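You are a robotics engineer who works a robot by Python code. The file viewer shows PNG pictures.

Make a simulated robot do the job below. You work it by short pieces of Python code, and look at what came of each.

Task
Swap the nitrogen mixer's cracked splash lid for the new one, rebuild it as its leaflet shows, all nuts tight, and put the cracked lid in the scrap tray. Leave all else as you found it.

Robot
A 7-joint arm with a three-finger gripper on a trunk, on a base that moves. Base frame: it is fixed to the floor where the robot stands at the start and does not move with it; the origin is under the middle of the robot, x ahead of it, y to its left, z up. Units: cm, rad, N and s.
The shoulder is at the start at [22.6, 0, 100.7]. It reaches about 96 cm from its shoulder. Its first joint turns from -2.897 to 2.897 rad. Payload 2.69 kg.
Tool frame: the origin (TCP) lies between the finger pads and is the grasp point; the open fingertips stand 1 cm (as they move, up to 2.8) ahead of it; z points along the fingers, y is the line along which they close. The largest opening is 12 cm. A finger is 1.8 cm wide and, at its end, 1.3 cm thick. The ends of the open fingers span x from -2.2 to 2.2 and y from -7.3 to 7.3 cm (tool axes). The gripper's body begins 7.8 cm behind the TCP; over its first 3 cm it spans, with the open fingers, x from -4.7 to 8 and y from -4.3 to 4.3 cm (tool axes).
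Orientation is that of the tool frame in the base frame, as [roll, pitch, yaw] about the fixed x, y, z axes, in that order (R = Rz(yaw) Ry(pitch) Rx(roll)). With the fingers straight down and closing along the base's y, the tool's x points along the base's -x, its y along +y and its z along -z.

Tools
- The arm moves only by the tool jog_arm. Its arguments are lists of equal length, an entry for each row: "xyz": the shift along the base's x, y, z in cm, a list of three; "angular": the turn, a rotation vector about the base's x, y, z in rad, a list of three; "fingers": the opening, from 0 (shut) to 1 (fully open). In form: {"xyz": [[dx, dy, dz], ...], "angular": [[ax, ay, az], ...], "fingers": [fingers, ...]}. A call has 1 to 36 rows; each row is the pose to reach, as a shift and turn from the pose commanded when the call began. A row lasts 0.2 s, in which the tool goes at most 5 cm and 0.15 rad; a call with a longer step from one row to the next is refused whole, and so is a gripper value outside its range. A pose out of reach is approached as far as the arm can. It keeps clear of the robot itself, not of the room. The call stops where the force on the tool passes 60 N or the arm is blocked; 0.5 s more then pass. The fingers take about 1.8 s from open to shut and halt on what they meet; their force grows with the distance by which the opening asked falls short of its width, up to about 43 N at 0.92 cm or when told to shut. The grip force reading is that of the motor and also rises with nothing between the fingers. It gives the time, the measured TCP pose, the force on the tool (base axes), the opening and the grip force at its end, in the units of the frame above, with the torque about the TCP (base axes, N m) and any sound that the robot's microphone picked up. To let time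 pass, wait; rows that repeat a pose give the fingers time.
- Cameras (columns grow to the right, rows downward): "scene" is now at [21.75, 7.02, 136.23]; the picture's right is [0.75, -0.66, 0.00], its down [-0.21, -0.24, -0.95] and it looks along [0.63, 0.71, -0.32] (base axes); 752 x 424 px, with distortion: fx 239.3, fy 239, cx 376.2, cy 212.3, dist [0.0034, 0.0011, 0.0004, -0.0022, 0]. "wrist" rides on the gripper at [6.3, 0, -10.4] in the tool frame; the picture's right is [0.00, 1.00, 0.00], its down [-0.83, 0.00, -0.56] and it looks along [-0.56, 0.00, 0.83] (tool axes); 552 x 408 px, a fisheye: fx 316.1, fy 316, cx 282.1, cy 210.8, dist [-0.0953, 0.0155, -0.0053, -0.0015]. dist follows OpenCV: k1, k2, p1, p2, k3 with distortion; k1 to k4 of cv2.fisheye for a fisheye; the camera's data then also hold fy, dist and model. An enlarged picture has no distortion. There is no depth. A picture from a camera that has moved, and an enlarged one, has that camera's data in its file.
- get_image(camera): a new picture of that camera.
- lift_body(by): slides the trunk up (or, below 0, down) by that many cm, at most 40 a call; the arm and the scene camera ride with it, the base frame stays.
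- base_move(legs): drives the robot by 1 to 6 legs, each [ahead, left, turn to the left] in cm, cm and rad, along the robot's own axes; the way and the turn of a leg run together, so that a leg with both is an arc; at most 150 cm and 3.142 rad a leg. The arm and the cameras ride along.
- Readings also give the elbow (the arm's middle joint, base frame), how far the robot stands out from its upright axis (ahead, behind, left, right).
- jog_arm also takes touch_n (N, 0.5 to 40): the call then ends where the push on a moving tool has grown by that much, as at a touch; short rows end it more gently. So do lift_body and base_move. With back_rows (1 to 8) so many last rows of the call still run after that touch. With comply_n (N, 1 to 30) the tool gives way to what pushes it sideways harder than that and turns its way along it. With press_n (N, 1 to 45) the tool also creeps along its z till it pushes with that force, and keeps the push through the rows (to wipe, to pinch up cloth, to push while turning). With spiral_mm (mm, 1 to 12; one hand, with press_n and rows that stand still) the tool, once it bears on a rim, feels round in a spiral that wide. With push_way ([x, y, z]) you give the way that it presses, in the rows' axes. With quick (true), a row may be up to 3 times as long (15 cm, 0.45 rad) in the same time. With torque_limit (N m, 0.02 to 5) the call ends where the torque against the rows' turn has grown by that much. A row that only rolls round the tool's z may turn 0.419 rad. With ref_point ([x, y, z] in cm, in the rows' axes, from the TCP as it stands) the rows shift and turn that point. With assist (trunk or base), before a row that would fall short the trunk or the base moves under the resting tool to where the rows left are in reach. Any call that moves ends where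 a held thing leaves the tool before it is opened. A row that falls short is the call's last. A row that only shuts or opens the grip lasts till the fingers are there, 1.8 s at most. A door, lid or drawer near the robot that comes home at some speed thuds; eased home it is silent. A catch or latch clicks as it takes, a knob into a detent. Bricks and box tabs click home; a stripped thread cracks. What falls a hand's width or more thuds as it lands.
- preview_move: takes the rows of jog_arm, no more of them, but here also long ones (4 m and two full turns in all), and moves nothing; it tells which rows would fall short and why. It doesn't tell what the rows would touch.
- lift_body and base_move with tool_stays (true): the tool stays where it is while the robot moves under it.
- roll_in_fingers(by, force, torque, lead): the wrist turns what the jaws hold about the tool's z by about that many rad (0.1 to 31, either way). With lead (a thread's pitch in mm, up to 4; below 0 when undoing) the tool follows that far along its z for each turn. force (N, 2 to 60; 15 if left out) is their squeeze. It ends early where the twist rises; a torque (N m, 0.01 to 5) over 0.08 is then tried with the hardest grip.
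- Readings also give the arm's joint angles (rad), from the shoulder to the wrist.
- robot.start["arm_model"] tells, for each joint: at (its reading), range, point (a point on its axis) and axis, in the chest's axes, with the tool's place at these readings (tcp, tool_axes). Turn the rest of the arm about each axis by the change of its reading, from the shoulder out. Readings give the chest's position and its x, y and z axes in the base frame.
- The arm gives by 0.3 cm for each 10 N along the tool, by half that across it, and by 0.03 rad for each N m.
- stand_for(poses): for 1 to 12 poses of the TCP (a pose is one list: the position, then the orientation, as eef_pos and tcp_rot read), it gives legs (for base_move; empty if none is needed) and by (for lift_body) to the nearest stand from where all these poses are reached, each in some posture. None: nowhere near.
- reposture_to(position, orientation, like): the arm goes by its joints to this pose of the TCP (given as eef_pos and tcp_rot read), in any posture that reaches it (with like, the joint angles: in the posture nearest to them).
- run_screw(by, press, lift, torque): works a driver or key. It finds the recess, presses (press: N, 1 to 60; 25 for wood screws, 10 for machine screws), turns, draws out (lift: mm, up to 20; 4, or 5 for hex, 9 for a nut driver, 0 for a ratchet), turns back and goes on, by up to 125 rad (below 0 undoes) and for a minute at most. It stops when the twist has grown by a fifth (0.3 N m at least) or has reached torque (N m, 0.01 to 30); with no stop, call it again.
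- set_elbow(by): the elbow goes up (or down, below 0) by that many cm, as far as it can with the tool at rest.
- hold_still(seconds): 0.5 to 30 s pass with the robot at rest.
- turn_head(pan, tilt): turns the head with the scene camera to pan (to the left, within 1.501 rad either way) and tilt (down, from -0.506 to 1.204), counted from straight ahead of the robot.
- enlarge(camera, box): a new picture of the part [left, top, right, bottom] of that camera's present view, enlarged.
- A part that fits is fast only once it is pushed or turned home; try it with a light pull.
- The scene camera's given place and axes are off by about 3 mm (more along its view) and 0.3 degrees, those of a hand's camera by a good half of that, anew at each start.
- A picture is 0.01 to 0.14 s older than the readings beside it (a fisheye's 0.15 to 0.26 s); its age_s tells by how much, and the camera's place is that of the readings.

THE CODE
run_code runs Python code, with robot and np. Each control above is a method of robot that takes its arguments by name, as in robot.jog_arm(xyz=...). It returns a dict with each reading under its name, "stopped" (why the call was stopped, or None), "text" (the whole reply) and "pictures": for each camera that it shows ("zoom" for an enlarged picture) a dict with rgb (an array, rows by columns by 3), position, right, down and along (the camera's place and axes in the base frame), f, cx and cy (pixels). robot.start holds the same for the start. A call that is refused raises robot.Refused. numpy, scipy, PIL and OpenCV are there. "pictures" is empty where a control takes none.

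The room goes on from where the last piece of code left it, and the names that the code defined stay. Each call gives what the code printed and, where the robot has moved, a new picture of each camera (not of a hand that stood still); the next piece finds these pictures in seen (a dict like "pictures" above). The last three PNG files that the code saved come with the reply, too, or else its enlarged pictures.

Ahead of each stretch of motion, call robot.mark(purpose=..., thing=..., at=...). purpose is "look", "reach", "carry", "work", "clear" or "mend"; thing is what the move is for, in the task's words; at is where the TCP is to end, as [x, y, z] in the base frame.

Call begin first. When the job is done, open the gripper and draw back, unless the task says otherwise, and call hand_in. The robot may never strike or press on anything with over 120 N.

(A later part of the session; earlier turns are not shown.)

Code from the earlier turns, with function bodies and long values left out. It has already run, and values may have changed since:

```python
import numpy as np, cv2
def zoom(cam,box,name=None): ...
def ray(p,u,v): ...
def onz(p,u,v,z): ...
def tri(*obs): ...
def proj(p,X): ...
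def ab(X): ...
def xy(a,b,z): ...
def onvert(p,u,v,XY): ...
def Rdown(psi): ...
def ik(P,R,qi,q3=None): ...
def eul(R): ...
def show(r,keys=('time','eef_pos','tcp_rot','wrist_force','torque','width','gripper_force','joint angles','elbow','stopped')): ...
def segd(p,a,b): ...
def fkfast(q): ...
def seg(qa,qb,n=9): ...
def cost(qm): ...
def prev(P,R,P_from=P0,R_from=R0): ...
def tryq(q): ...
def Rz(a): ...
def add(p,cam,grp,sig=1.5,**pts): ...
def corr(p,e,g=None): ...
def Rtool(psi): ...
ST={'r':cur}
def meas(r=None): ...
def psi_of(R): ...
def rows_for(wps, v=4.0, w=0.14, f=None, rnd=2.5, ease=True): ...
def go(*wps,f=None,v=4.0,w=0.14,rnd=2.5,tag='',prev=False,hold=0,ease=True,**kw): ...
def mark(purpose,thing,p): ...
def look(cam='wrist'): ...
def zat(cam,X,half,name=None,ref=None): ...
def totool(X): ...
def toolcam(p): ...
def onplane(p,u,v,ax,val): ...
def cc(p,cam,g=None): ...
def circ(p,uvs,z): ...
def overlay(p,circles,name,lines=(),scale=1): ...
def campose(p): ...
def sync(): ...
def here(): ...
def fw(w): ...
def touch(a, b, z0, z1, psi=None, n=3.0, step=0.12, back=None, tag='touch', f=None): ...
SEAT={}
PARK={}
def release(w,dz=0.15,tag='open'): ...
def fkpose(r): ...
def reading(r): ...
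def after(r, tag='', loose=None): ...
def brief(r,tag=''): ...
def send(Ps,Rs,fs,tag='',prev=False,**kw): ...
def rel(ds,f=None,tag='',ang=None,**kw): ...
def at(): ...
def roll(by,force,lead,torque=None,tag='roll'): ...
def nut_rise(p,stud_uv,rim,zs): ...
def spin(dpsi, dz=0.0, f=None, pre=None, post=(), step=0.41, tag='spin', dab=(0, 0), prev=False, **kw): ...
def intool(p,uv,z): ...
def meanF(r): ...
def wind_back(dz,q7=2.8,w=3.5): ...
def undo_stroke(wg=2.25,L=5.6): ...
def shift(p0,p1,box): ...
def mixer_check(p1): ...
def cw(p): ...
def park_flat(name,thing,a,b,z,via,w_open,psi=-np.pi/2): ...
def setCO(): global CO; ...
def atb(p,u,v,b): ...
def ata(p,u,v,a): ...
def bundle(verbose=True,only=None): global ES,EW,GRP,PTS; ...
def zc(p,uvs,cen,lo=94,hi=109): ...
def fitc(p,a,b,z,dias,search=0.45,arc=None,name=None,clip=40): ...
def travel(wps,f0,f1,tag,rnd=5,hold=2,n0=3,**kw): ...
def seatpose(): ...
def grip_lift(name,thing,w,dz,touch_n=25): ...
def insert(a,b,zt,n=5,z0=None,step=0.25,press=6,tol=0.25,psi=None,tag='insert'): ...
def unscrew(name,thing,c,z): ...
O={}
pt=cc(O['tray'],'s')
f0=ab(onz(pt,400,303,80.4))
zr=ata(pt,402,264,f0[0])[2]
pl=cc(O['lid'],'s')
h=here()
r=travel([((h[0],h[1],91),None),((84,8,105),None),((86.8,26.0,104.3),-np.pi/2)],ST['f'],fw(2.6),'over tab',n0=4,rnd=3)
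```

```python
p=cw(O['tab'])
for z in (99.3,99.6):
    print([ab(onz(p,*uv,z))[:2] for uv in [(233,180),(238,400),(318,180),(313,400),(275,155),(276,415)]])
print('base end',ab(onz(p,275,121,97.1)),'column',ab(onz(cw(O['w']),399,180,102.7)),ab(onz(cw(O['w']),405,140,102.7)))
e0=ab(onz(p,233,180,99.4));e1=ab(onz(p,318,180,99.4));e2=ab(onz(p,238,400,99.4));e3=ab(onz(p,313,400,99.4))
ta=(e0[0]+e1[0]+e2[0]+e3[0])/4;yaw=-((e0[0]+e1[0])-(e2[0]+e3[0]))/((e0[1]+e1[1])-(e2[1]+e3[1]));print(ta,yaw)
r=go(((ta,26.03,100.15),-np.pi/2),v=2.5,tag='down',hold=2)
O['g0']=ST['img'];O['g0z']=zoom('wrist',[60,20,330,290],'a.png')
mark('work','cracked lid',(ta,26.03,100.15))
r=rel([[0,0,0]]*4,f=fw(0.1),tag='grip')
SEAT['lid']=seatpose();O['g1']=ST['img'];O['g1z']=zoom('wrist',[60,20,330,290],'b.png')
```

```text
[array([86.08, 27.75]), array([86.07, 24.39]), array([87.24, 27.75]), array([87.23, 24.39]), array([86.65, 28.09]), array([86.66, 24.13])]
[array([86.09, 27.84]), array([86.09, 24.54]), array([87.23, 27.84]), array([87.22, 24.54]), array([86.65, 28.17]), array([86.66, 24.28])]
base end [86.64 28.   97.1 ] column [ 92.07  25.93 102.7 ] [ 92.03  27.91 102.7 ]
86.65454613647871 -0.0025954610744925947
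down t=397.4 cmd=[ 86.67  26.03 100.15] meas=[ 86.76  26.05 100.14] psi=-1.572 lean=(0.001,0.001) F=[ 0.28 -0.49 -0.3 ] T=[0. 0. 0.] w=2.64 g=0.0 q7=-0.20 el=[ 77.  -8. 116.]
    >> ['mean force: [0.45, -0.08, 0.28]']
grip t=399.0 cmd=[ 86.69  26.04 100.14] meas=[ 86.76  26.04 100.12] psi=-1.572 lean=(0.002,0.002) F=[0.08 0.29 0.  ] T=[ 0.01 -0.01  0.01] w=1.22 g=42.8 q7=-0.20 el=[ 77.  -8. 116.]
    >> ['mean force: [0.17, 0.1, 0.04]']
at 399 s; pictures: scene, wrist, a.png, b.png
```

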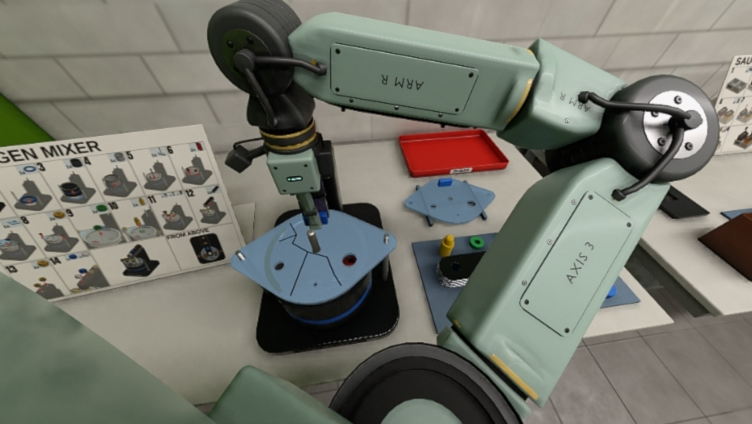

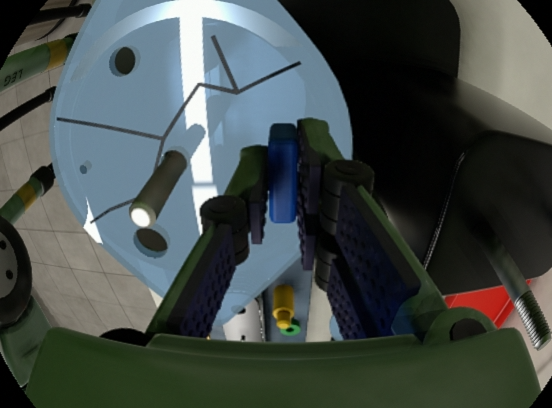

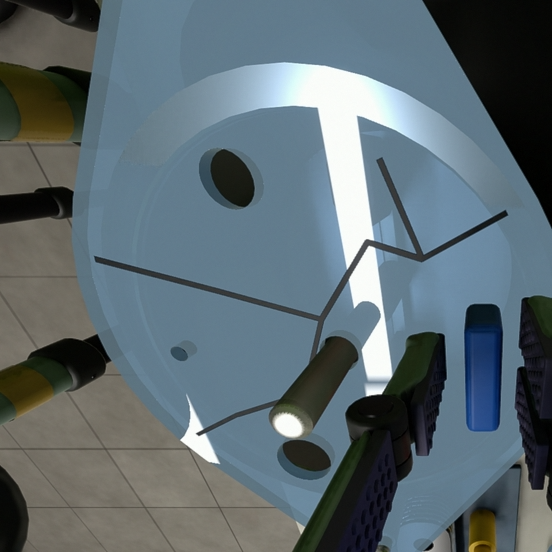

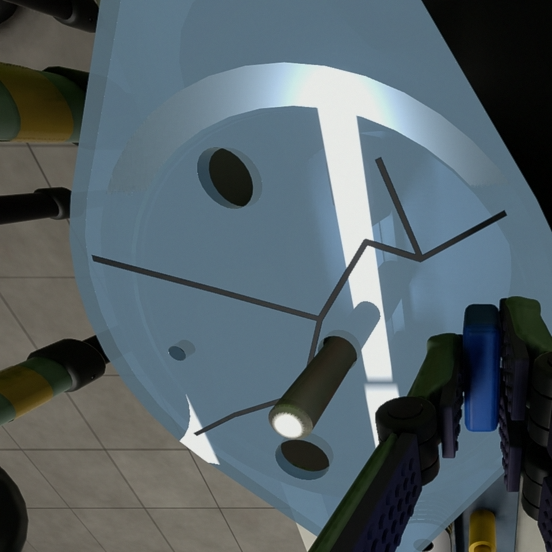

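```python
print(SEAT['lid'])
mark('carry','cracked lid',(86.7,26.04,106.6))
r=rel([[0,0,z] for z in [0.15]+list(np.linspace(0.4,6.5,14))]+[[0,0,6.5]]*3,touch_n=12,tag='lift')
O['u']=ST['img'];O['uz']=zoom('wrist',[60,20,330,290],'a.png');O['us']=zoom('scene',[215,185,405,310],'b.png')
```

```text
(array([ 86.72,  26.04, 100.13]), -1.5720174902948205)
lift t=402.8 cmd=[ 86.67  26.03 106.65] meas=[ 86.58  26.02 106.65] psi=-1.573 lean=(0.000,0.002) F=[ 0.01  0.41 -2.2 ] T=[-0.02 -0.06  0.03] w=1.22 g=43.1 q7=-0.23 el=[ 76.  -7. 119.]
    >> ['mean force: [-0.14, 0.11, -2.13]']
at 403 s; pictures: scene, wrist, a.png, b.png
```

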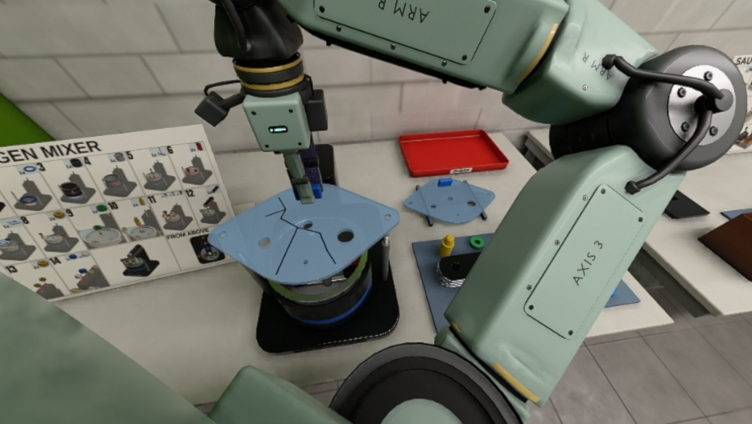

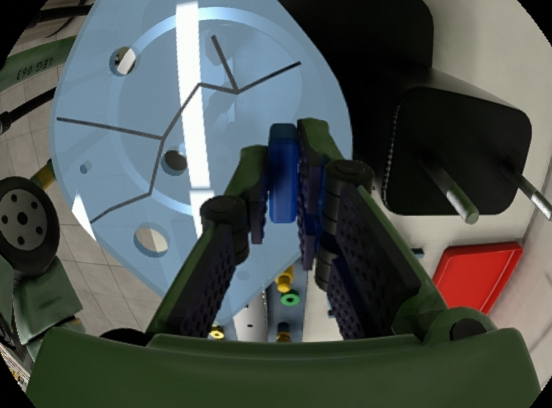

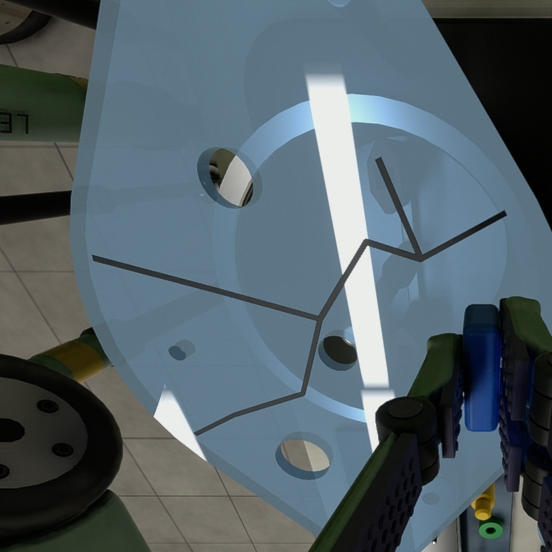

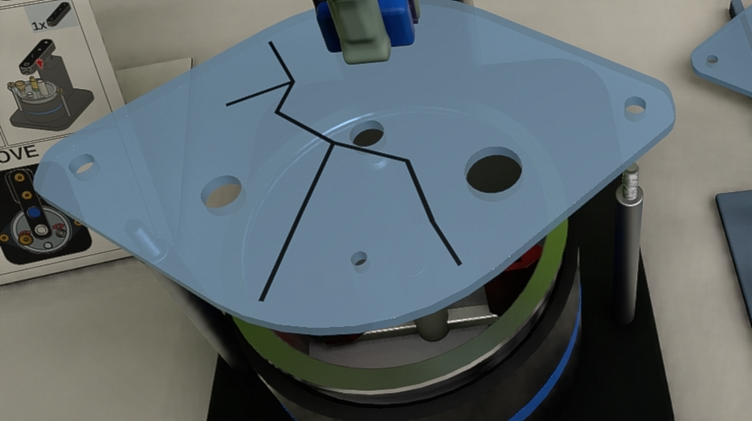

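```python
mark('carry','cracked lid',(119.55,-15.3,84.5))
wp=[((86.3,9,106.8),-np.pi/2-0.05),((104,-9,102),-np.pi-0.3),((119.55,-15.3,93),-1.5*np.pi),((119.55,-15.3,89.5),None)]
Ps,Rs=rows_for(wp,rnd=3,w=0.145,v=4.5);Ps+=[Ps[-1]]*2;Rs+=[Rs[-1]]*2
t=send(Ps,Rs,[ST['f']]*len(Ps),prev=True)
assert 'every row' in t and len(Ps)<=36
r=send(Ps,Rs,[ST['f']]*len(Ps),'over tray')
O['t1']=zoom('scene',[392,112,520,184],'a.png');O['bowl']=zoom('scene',[225,195,405,305],'b.png')
```

```text
31 rows: every row is in reach
over tray t=409.4 cmd=[119.53 -15.32  89.53] meas=[119.44 -15.41  89.57] psi=1.573 lean=(-0.002,-0.003) F=[ 0.28  0.65 -2.4 ] T=[-0.03  0.07  0.03] w=1.22 g=43.4 q7=1.31 el=[ 86.  -3. 108.]
    >> ['mean force: [0.0, 0.17, -2.07]']
at 409 s; pictures: scene, wrist, a.png, b.png
```

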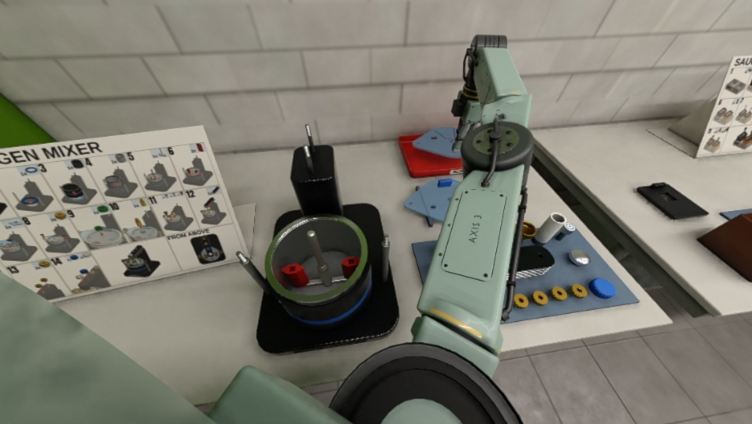

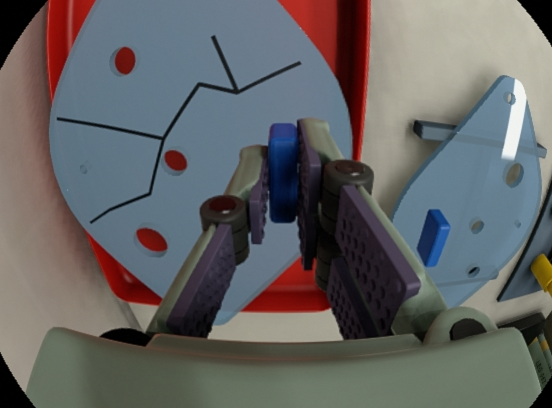

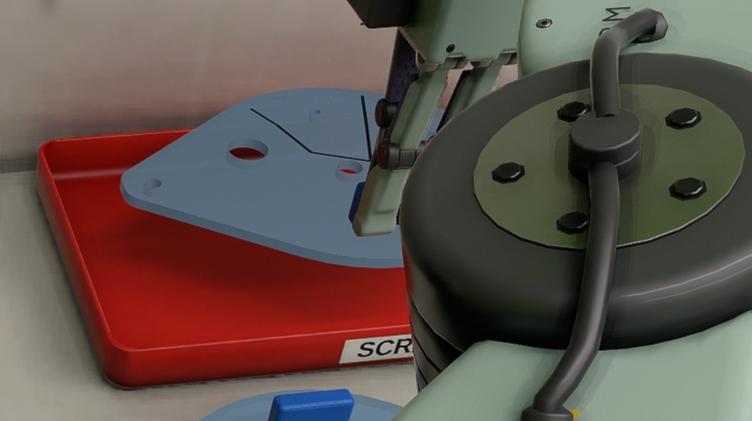

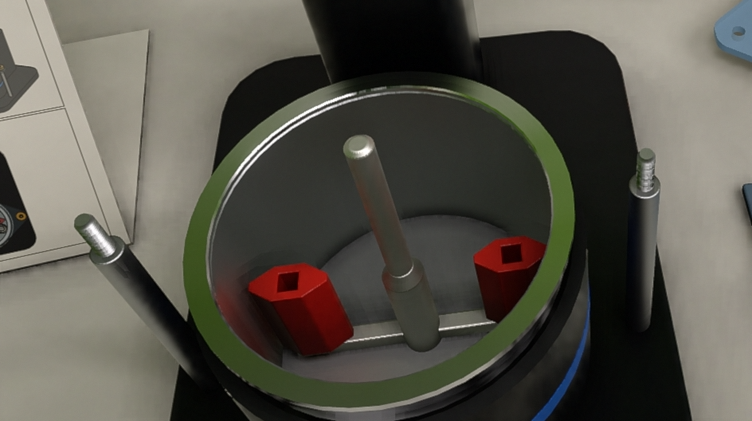

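```python
p=cw(ST['img'])
rn=ab(onz(p,369,60,83.18));rf=ab(onz(p,48,40,83.18));re=ab(onz(p,280,311,83.18));zl=here()[2]-3.03
ln=ab(onz(p,353,140,zl));lf=ab(onz(p,50,140,zl-0.3));le=ab(onz(p,222,324,zl))
print(rn,rf,re,ln,lf,le)
da=((rn[0]+rf[0])-(ln[0]+lf[0]))/2;print(da,'gaps',ln[0]-rn[0],rf[0]-lf[0],re[1]-le[1])
assert abs(da)<1 and re[1]-le[1]>1
a_=here()[0]+da
go(((a_,-15.3,86),None),tag='near')
r=touch(a_,-15.3,85.1,83.6,n=3.5,step=0.17)
```

```text
[114.92 -20.17  83.18] [135.46 -24.28  83.18] [119.79  -0.04  83.18] [116.33 -16.54  86.5 ] [133.54 -17.5   86.2 ] [124.08  -2.46  86.5 ]
0.25523836870567607 gaps 1.4031537499846536 1.9136304873960057 2.417361717493166
near t=410.4 cmd=[119.79 -15.29  85.99] meas=[119.8  -15.26  85.89] psi=1.572 lean=(-0.002,-0.002) F=[-0.33 -0.43 -2.  ] T=[ 0.01  0.09 -0.01] w=1.22 g=43.1 q7=1.34 el=[ 86.  -4. 106.]
touch t=413.1 cmd=[119.77 -15.28  83.91] meas=[119.69 -15.22  83.96] psi=1.572 lean=(-0.001,-0.003) F=[-1.23 -0.69  1.6 ] T=[0.09 0.06 0.08] w=1.22 g=42.5 q7=1.36 el=[ 85.  -4. 106.]
    >> ['stopped in row 11: the force on the tool changed by as much as was asked']
at 413 s; pictures: scene, wrist
```

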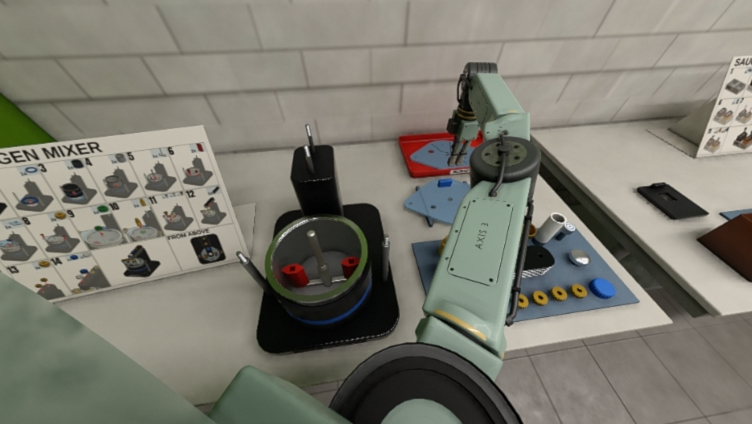

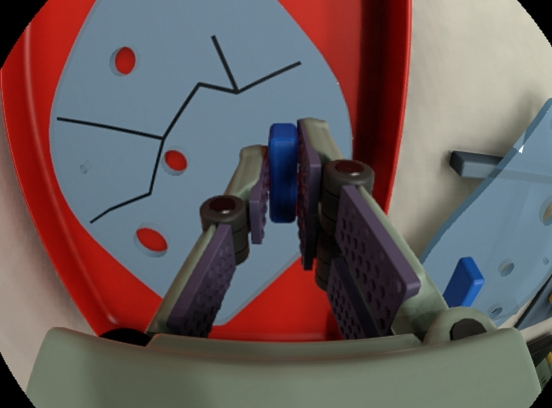

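```python
mark('clear','cracked lid',(119.7,-15.3,89))
rel([[0,0,0]],f=fw(2.6),tag='open')
mark('reach','new lid',(108.1,-7.9,85.25))
h=here()
r=travel([((h[0],h[1],89.5),None),((114,-11.5,91),-np.pi),((108.1,-7.9,89.5),-np.pi/2)],ST['f'],fw(2.6),'over new tab',n0=4,rnd=2,w=0.147)
Q={};Q['tab']=zat('wrist',(108.1,-7.9,84),70,'a.png');Q['w']=ST['img'];Q['z']=zoom('wrist',[60,20,330,290],'b.png')
```

```text
open t=413.8 cmd=[119.76 -15.27  83.96] meas=[119.76 -15.22  84.01] psi=1.573 lean=(-0.002,-0.002) F=[ 1.02 -0.08  0.5 ] T=[-0.03 -0.03 -0.02] w=2.56 g=0.0 q7=1.36 el=[ 85.  -4. 106.]
    >> ['mean force: [-0.15, -0.2, 0.19]']
over new tab t=419.0 cmd=[108.1   -7.92  89.5 ] meas=[108.12  -8.02  89.51] psi=-1.567 lean=(0.003,-0.003) F=[ 0.1  -0.03 -0.3 ] T=[ 0.01 -0.01 -0.03] w=2.56 g=0.0 q7=-1.30 el=[ 73. -14. 109.]
    >> ['mean force: [-0.25, -0.44, 0.05]']
at 419 s; pictures: scene, wrist, a.png, b.png
```

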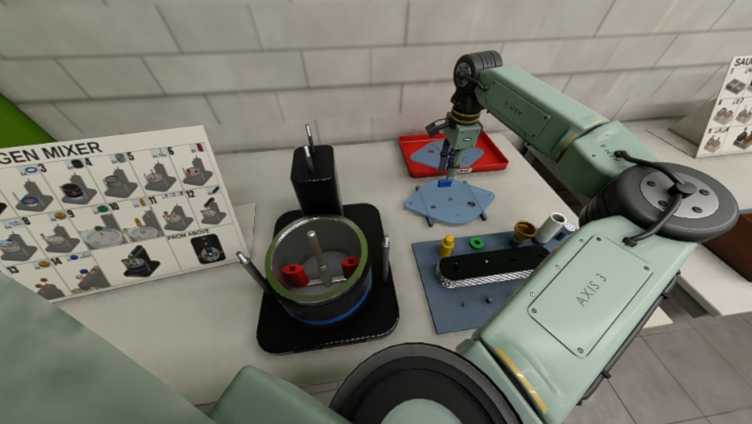

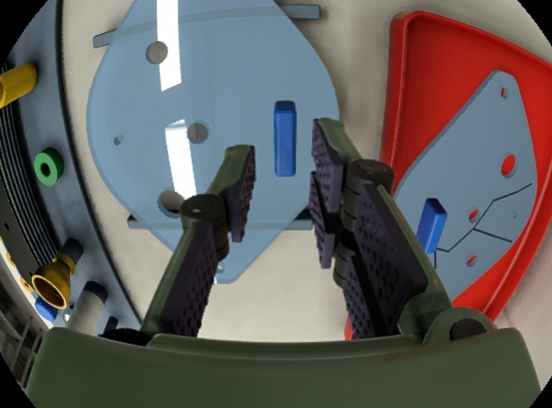

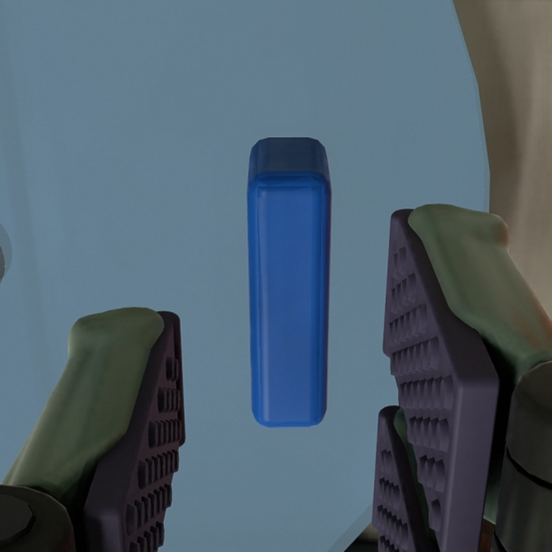

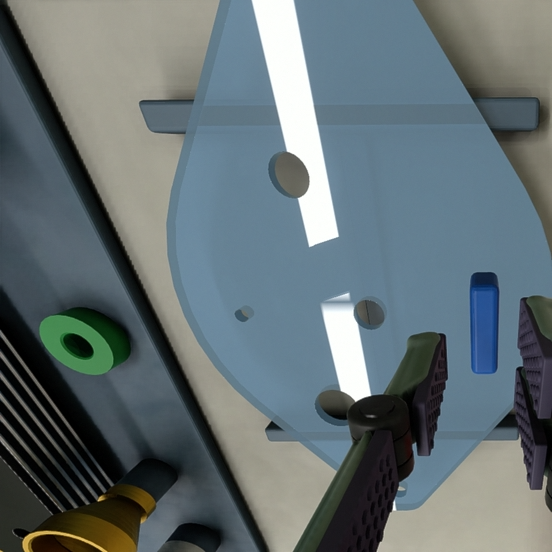

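```python
p=cw(Q['tab'])
for z in (84.1,84.3,84.5):
    E_=np.array([ab(onz(p,*uv,z))[:2] for uv in [(247,197),(252,412),(331,197),(327,412),(289,171),(289,427)]]);print(z,E_.ravel(),'len',E_[4,1]-E_[5,1],'mid',(E_[4,1]+E_[5,1])/2,'a',E_[:4,0].mean(),'w',(E_[2:4,0]-E_[:2,0]).mean())
for z in (81.9,82.1,82.3): print('base end',ab(onz(p,287,137.5,z)))
pz=cw(Q['z'])
for z in (82.0,82.2): print([ab(onz(pz,*uv,z))[:2] for uv in [(287.5,175),(370,312.5),(243,313.5),(400,490)]])
```

```text
84.1 [107.6   -6.28 107.63  -9.66 108.79  -6.27 108.81  -9.66 108.19  -5.91 108.21  -9.93] len 4.01251641403449 mid -7.920100802275417 a 108.20565950854834 w 1.1883524390579865
84.3 [107.6   -6.22 107.63  -9.56 108.78  -6.22 108.8   -9.56 108.19  -5.86 108.21  -9.82] len 3.9618337203083636 mid -7.84082164890501 a 108.20341562376329 w 1.1733421820290673
84.5 [107.61  -6.16 107.64  -9.46 108.77  -6.16 108.79  -9.46 108.18  -5.81 108.21  -9.72] len 3.9111510265822407 mid -7.761542495534603 a 108.20117173897825 w 1.1583319250001267
base end [108.18  -5.99  81.9 ]
base end [108.17  -5.94  82.1 ]
base end [108.17  -5.9   82.3 ]
[array([100.5 ,  -2.31]), array([102.86,  -7.8 ]), array([96.89, -7.86]), array([102.97, -19.27])]
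[array([100.58,  -2.31]), array([102.92,  -7.74]), array([97.02, -7.79]), array([103.03, -19.07])]
at 419 s; pictures: none, as the robot has not moved
```

```python
r=go(((108.22,-7.91,85.15),-np.pi/2+0.008),v=2.5,tag='down')
mark('work','new lid',here())
r=rel([[0,0,0]]*4,f=fw(0.1),tag='grip')
mark('carry','new lid',(86.7,26.04,106.6))
wp=[((108.2,-7.9,91),None),((97,-3,103),None),((86.3,8,107),-np.pi/2),((86.69,26.04,106.65),-np.pi/2)]
r=travel(wp,ST['f'],ST['f'],'over bowl',rnd=3,hold=3,v=3.5)
Q['u']=ST['img'];Q['uz']=zoom('wrist',[60,20,330,290],'a.png');Q['us']=zoom('scene',[215,185,405,310],'b.png')
```

```text
down t=420.3 cmd=[108.23  -7.91  85.15] meas=[108.25  -7.92  85.14] psi=-1.559 lean=(-0.002,-0.003) F=[0.09 0.7  0.  ] T=[0. 0. 0.] w=2.56 g=0.0 q7=-1.29 el=[ 73. -15. 107.]
grip t=421.8 cmd=[108.23  -7.91  85.15] meas=[108.25  -7.92  85.14] psi=-1.561 lean=(-0.002,-0.003) F=[-0.12 -0.07  0.8 ] T=[-0.01 -0.05  0.03] w=1.21 g=42.2 q7=-1.29 el=[ 73. -15. 107.]
    >> ['mean force: [0.2, 0.27, -0.01]']
over bowl t=426.3 cmd=[ 86.69  26.05 106.68] meas=[ 86.69  26.12 106.78] psi=-1.571 lean=(0.000,0.000) F=[ 0.1  -0.03 -1.5 ] T=[-0.01 -0.07  0.01] w=1.21 g=42.8 q7=-0.23 el=[ 76.  -7. 119.]
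    >> ['mean force: [-0.07, 0.24, -1.9]']
at 426 s; pictures: scene, wrist, a.png, b.png
```

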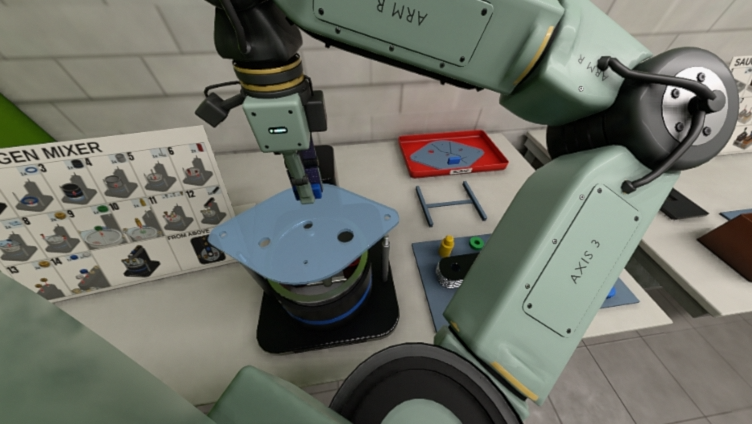

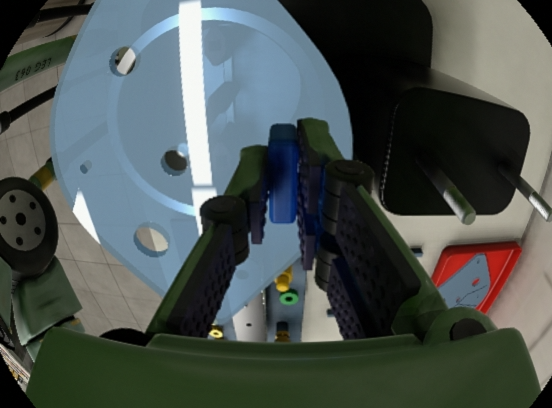

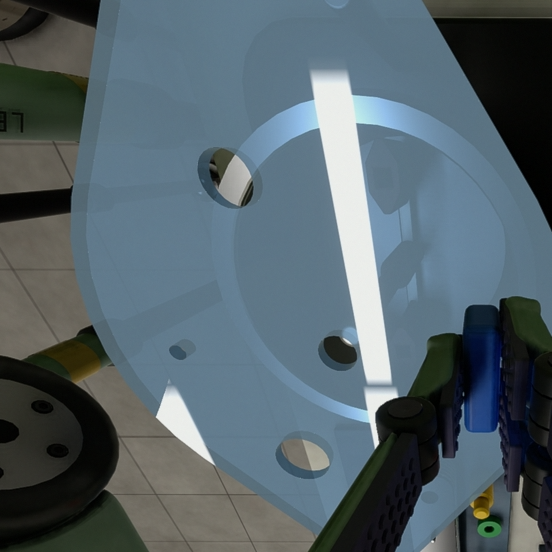

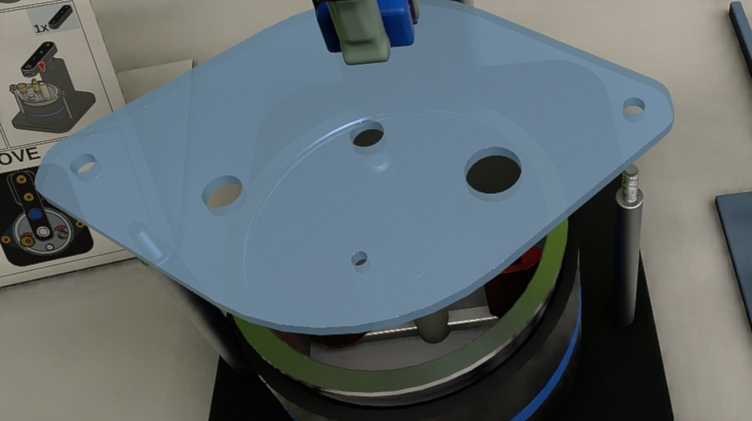

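```python
mark('carry','new lid',(86.7,26.04,100.13))
r=touch(86.69,26.04,106.0,99.7,psi=-np.pi/2,n=5,step=0.3)
Q['s1']=zoom('scene',[225,195,405,305],'a.png');Q['w1']=zoom('wrist',[60,20,330,290],'b.png')
```

```text
touch t=431.6 cmd=[ 86.69  26.05 100.15] meas=[ 86.67  26.07 100.15] psi=-1.570 lean=(-0.001,-0.000) F=[-0.12 -0.07 -0.6 ] T=[-0.02 -0.08  0.03] w=1.21 g=42.6 q7=-0.19 el=[ 77.  -8. 117.]
    >> ['stopped in row 23: the force on the tool changed by as much as was asked']
at 432 s; pictures: scene, wrist, a.png, b.png
```

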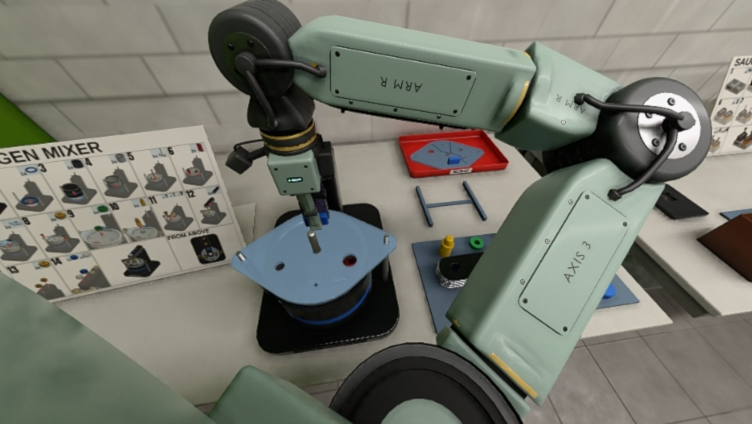

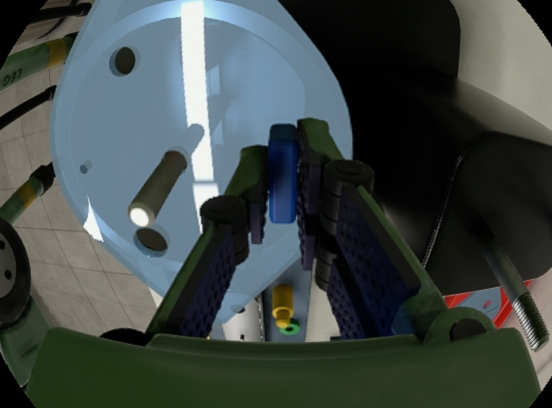

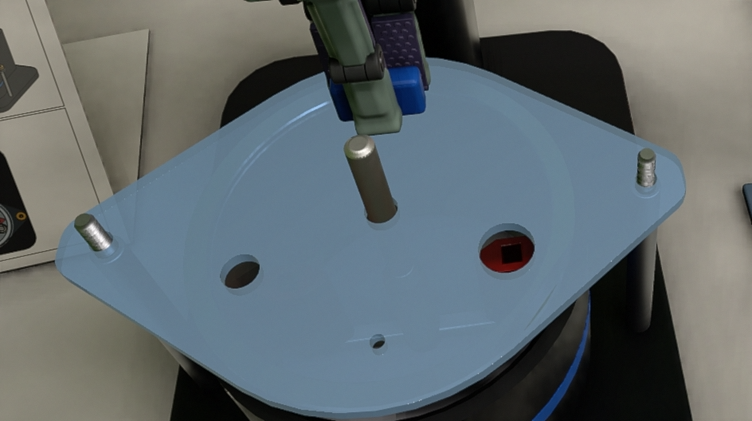

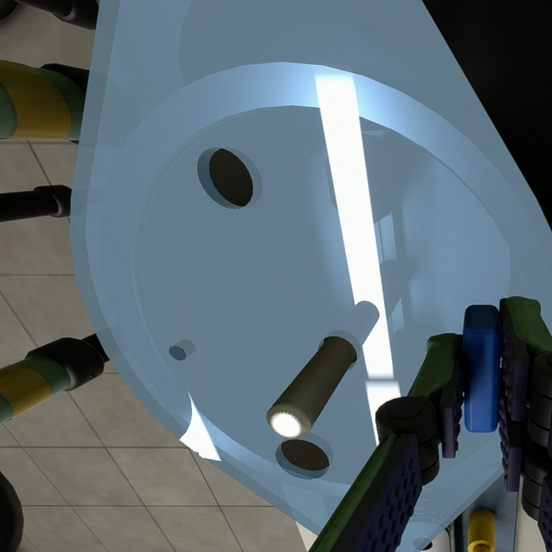

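```python
mark('clear','new lid',(86.7,26.04,105))
rel([[0,0,0]],f=fw(2.6),tag='open')
def fetch_nut(name,thing,wps,f0):
    P=PARK[name][0];mark('reach',thing,P)
    travel(wps+[((P[0],P[1],90),-np.pi/2),((P[0],P[1],83.85),None)],f0,fw(3.7),'at nut',n0=4,rnd=3)
    z=zat('wrist',(P[0],P[1],82.35),60);c=fitc(cw(z),P[0],P[1],82.35,[2.72],search=0.35,name='a.png');d=c-here()[:2]
    assert np.linalg.norm(d)<0.4
    mark('work',thing,(c[0],c[1],83.85))
    rel([[d[0],d[1],0]]*4,f=fw(2.05),tag='grip')
    assert 2.35<ST['r']['width']<2.8
h=here()
fetch_nut('nL','left lid nut',[((h[0],h[1],105),None),((84,8,104),None)],ST['f'])
S=SEAT['nL'][0];mark('carry','left lid nut',(S[0],S[1],100.55))
h=here()
r=travel([((h[0],h[1],91),None),((77,8,106.3),-0.2),((78.5,33,106.3),1.2),((S[0],S[1],105.2),1.42)],ST['f'],ST['f'],'over stud L',rnd=3,w=0.147)
U={};U['z']=zat('wrist',here()-[0,0,3.5],60,'b.png')
```

```text
open t=432.4 cmd=[ 86.68  26.05 100.14] meas=[ 86.67  26.06 100.13] psi=-1.571 lean=(-0.001,-0.001) F=[-1.32 -0.26 -0.1 ] T=[0.02 0.   0.03] w=2.56 g=0.1 q7=-0.19 el=[ 77.  -8. 117.]
    >> ['mean force: [-0.12, -0.26, -0.44]']
at nut t=436.3 cmd=[ 72.99 -12.28  83.83] meas=[ 73.   -12.22  83.79] psi=-1.572 lean=(0.002,0.000) F=[0.77 0.51 0.1 ] T=[0.02 0.   0.  ] w=3.61 g=0.1 q7=-1.45 el=[ 37. -13. 105.]
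    >> ['mean force: [0.32, -0.29, -0.32]']
fit [ 73.08 -12.29] score 6.32 off map [0.09 0.  ]
grip t=437.7 cmd=[ 73.07 -12.29  83.82] meas=[ 73.03 -12.27  83.81] psi=-1.571 lean=(0.002,0.002) F=[ 0.14 -0.25  0.4 ] T=[-0.01 -0.02 -0.04] w=2.51 g=16.5 q7=-1.45 el=[ 37. -13. 105.]
    >> ['mean force: [-0.03, -0.15, 0.21]']
over stud L t=443.2 cmd=[ 81.39  37.47 105.19] meas=[ 81.4   37.53 105.15] psi=1.419 lean=(0.002,0.001) F=[ 0.04 -0.22  0.6 ] T=[-0.02 -0.   -0.02] w=2.51 g=15.9 q7=-2.76 el=[ 87.   4. 116.]
    >> ['mean force: [0.27, 0.42, -0.78]']
at 443 s; pictures: scene, wrist, a.png, b.png
```

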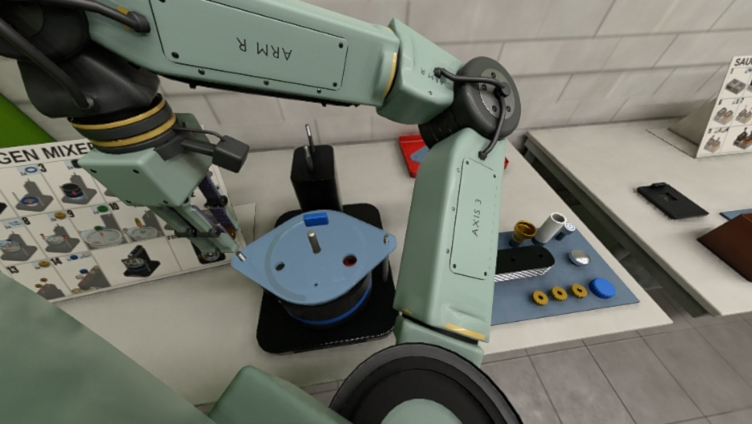

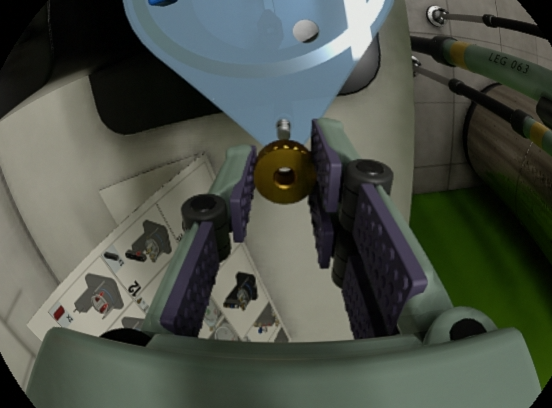

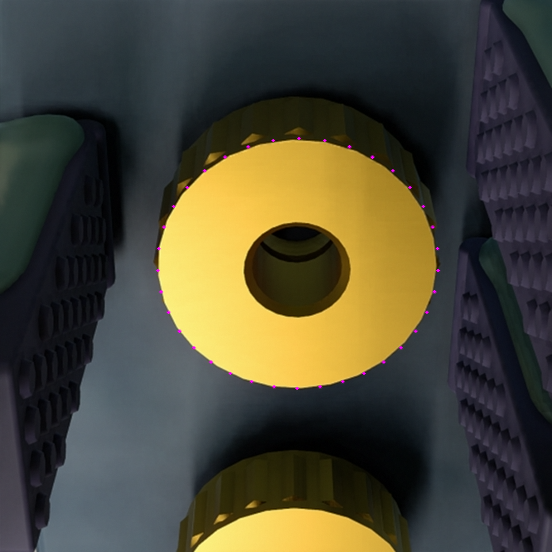

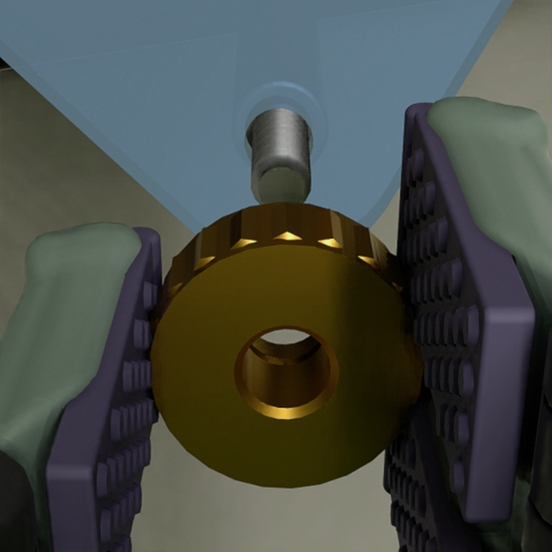

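```python
p=cw(U['z']);c=ab(onz(p,281,189.5,98.85))[:2];c2=fitc(p,*here()[:2],here()[2]-1.47,[2.72,1.03],search=0.25);d=c-c2;print(c,c2,d)
T_=here()[:2]+d
r=touch(T_[0],T_[1],102.3,100.0,n=3,step=0.2)
U['z2']=zat('wrist',here()-[0,0,1.5],60,'b.png')
```

```text
fit [81.34 37.5 ] score 5.23 off map [-0.05  0.03]
[81.35 37.4 ] [81.34 37.5 ] [ 0.01 -0.1 ]
touch t=445.9 cmd=[ 81.4   37.37 101.74] meas=[ 81.41  37.37 101.74] psi=1.419 lean=(0.001,0.002) F=[-0.14  0.25  0.  ] T=[0.04 0.03 0.  ] w=2.51 g=16.0 q7=-2.74 el=[ 87.   3. 114.]
    >> ['stopped in row 11: the force on the tool changed by as much as was asked']
at 446 s; pictures: scene, wrist, b.png
```

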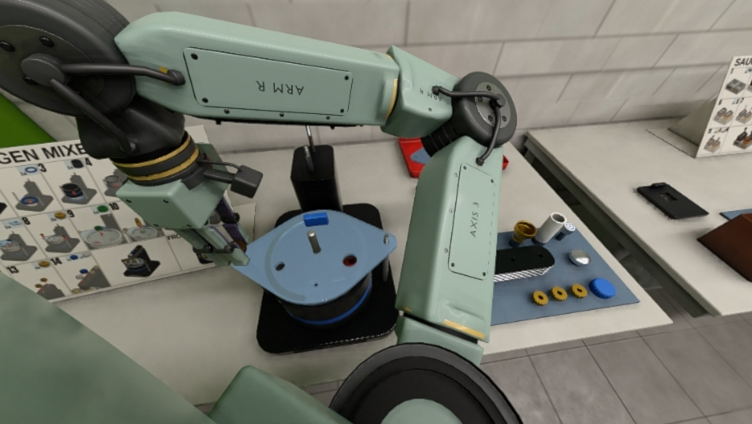

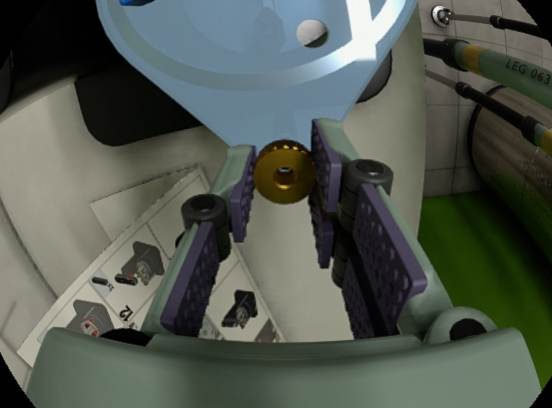

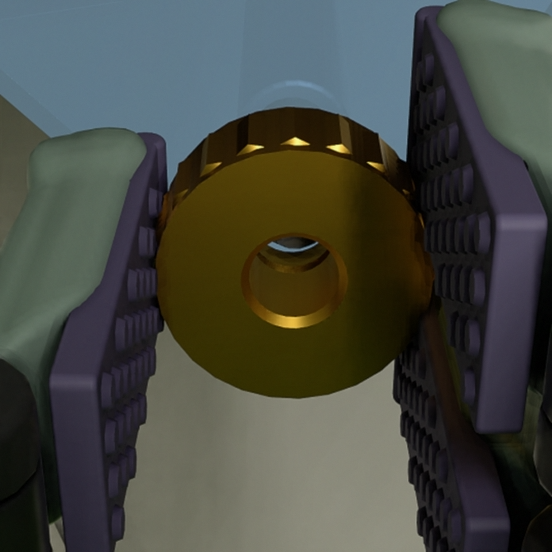

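```python
r=rel([[0,0,0]]*9,press_n=5,comply_n=1.0,tag='settle')
U['z2']=zat('wrist',here()-[0,0,1.5],60,'b.png')
```

```text
settle t=447.9 cmd=[ 81.48  37.42 100.5 ] meas=[ 81.44  37.42 100.63] psi=1.420 lean=(0.001,0.003) F=[-2.78  1.19  4.5 ] T=[0.03 0.07 0.02] w=2.51 g=15.7 q7=-2.73 el=[ 87.   4. 114.]
    >> ['mean force: [-0.56, 0.67, -0.15]']
at 448 s; pictures: scene, wrist, b.png
```

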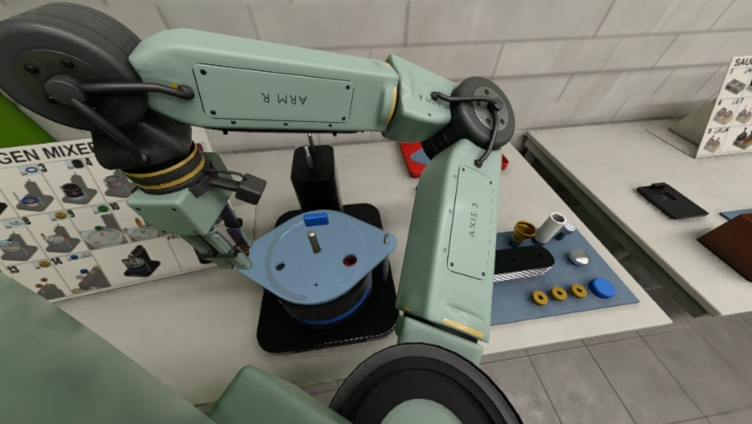

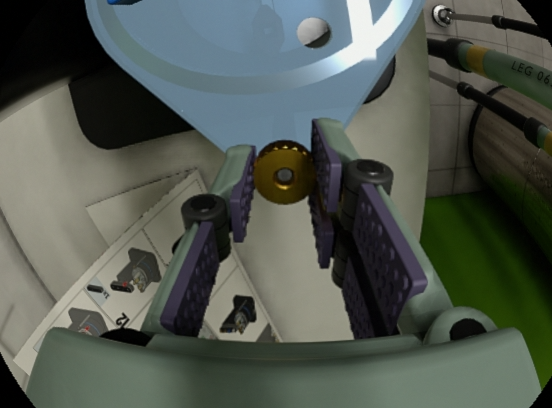

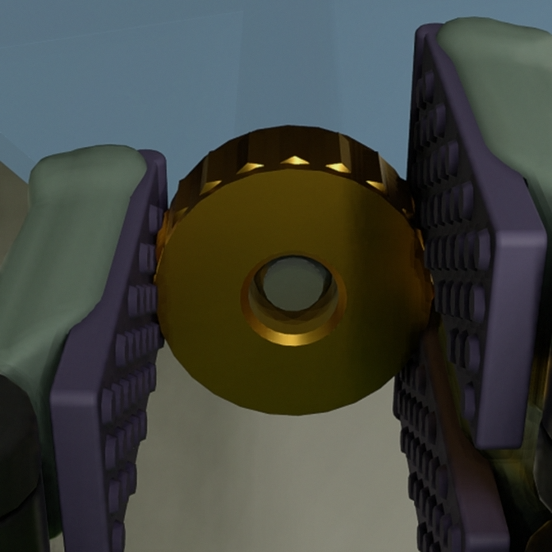

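```python
mark('work','left lid nut',(81.39,37.48,100.1))
r=spin(-5.4,dz=-0.11,dab=(-0.05,0.03),torque_limit=0.3,post=[(0,None)]*2,tag='screw')
r=rel([[0,0,0.15],[0,0,0.3],[0,0,0.3],[0,0,0.3]],tag='pull')
U['z3']=zat('wrist',here()-[0,0,1.5],60,'b.png')
```

```text
screw t=451.3 cmd=[ 81.45  37.45 100.35] meas=[ 81.47  37.49 100.45] psi=2.302 lean=(0.004,0.002) F=[1.02 2.52 4.4 ] T=[-0.08  0.06 -0.01] w=2.51 g=16.1 q7=2.59 el=[ 85.   2. 117.]
    >> ['mean force: [0.05, 2.03, 5.06]']
pull t=452.2 cmd=[ 81.46  37.45 100.6 ] meas=[ 81.47  37.49 100.45] psi=2.299 lean=(0.003,0.004) F=[ 1.28  2.34 -2.3 ] T=[ 0.03 -0.03  0.01] w=2.51 g=16.4 q7=2.59 el=[ 85.   2. 117.]
    >> ['mean force: [0.13, 3.05, -2.67]']
at 452 s; pictures: scene, wrist, b.png
```

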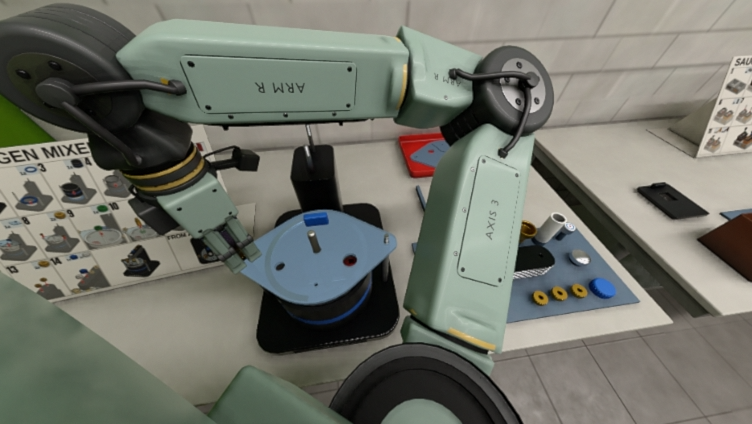

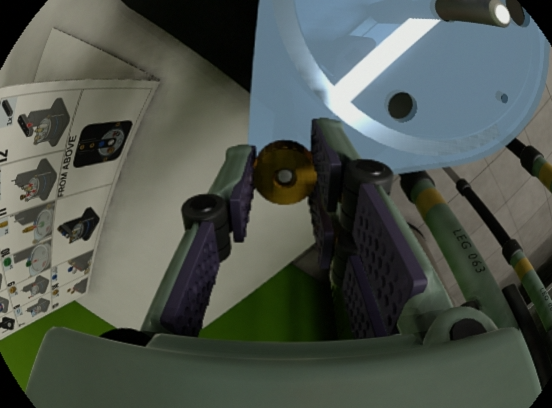

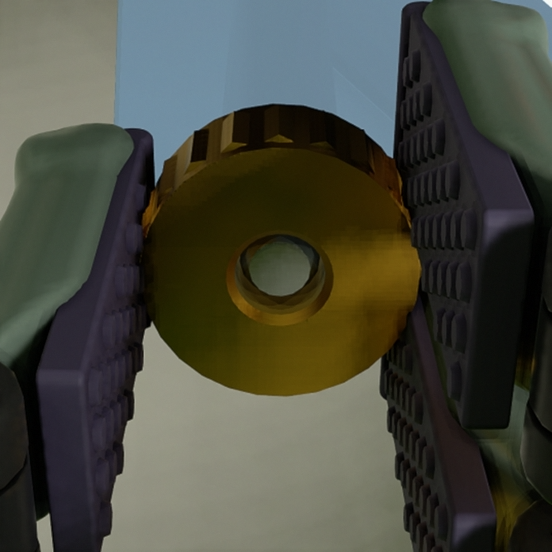

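```python
def wind_fwd(dz,dab=(0,0),q7=-2.8,w=3.5):
    return spin(ST['r']['joint angles'][6]-q7,dz=dz,dab=dab,pre=fw(w),tag='back')
def run_down(first_dz,dab=(0,0),n=3):
    for i in range(n):
        wind_fwd(first_dz if i==0 else 0,dab if i==0 else (0,0))
        r=spin(-5.5,dz=-0.11,pre=fw(2.25),torque_limit=0.15,tag='screw')
        if r['stopped']: return True
    return False
early=run_down(-0.08,(-0.04,0.04));print(early)
if not early:
    wind_fwd(0)
    r=spin(-5.0,dz=-0.08,pre=fw(1.6),step=0.2,torque_limit=0.12,tag='seat')
    print(r['text'])
U['z3']=zat('wrist',here()-[0,0,1.5],60,'b.png')
```

```text
back t=456.1 cmd=[ 81.4   37.49 100.51] meas=[ 81.36  37.49 100.47] psi=1.410 lean=(0.001,0.005) F=[ 0.09 -0.44  0.1 ] T=[ 0.01  0.02 -0.01] w=3.51 g=0.0 q7=-2.68 el=[ 88.   4. 111.]
screw t=460.0 cmd=[ 81.41  37.5  100.39] meas=[ 81.43  37.52 100.36] psi=2.189 lean=(0.003,0.000) F=[ 0.62 -1.11  0.3 ] T=[0.01 0.02 0.03] w=2.51 g=9.7 q7=2.70 el=[ 85.   2. 117.]
back t=463.7 cmd=[ 81.38  37.48 100.39] meas=[ 81.28  37.42 100.39] psi=1.408 lean=(0.001,0.002) F=[ 0.62 -0.38 -0.5 ] T=[0.01 0.02 0.  ] w=3.43 g=0.0 q7=-2.70 el=[ 88.   4. 113.]
screw t=467.6 cmd=[ 81.39  37.49 100.26] meas=[ 81.4   37.51 100.17] psi=2.185 lean=(0.004,0.003) F=[-0.57  0.57  0.2 ] T=[0.04 0.01 0.05] w=2.51 g=8.7 q7=2.70 el=[ 84.   2. 118.]
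back t=471.5 cmd=[ 81.38  37.49 100.25] meas=[ 81.37  37.49 100.23] psi=1.409 lean=(-0.000,0.002) F=[-0.62  0.38  0.6 ] T=[ 0.02 -0.01 -0.04] w=3.55 g=0.0 q7=-2.67 el=[ 89.   4. 111.]
screw t=475.8 cmd=[ 81.37  37.49 100.15] meas=[ 81.34  37.49 100.16] psi=2.183 lean=(0.006,0.002) F=[0.9  0.99 0.8 ] T=[-0.02 -0.    0.01] w=2.52 g=8.4 q7=2.71 el=[ 85.   2. 117.]
False
back t=479.5 cmd=[ 81.37  37.49 100.17] meas=[ 81.33  37.53 100.27] psi=1.423 lean=(0.003,0.004) F=[ 0.6  -0.07  0.4 ] T=[ 0.   -0.03 -0.03] w=3.54 g=0.1 q7=-2.71 el=[ 88.   4. 112.]
seat t=485.2 cmd=[ 81.38  37.51 100.11] meas=[ 81.44  37.54 100.06] psi=-2.704 lean=(0.003,-0.000) F=[ 0.76  1.24 -0.5 ] T=[ 0.05 -0.01 -0.07] w=2.52 g=35.8 q7=1.34 el=[ 86.   2. 116.]
    >> ['stopped in row 23: the torque grew by the amount asked; the commanded pose is now the measured one']
time: 485.2
eef_pos: [68.39, 58.04, 100.08]
tcp_rot: [3.14, -0.003, 0.706]
wrist_force: [0.4, 1.4, -0.5]
torque: [0.05, 0.0, -0.07]
width: 2.52
gripper_force: 35.8
joint angles: [-0.035, 1.983, -1.058, 2.171, -0.944, 1.717, 1.339]
elbow: [81.83, 25.34, 116.37]
joints allow a turn about the tool's z of: [1.745, -4.538]
trunk travel left (down, up): [-58.0, 3.4]
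robot x, y, heading: [28.53, 38.37, -0.318]
stands out: [62.5, 30.6, 39.1, 30.6]
chest position: [40.35, 34.42, 100.29]
chest axes: [[0.95, -0.3123, 0.0], [0.3123, 0.95, -0.0001], [0.0, 0.0001, 1.0]]
head pan, tilt: [0.45, 0.85]
stopped in row 23: the torque grew by the amount asked; the commanded pose is now the measured one
at 485 s; pictures: scene, wrist, b.png
```

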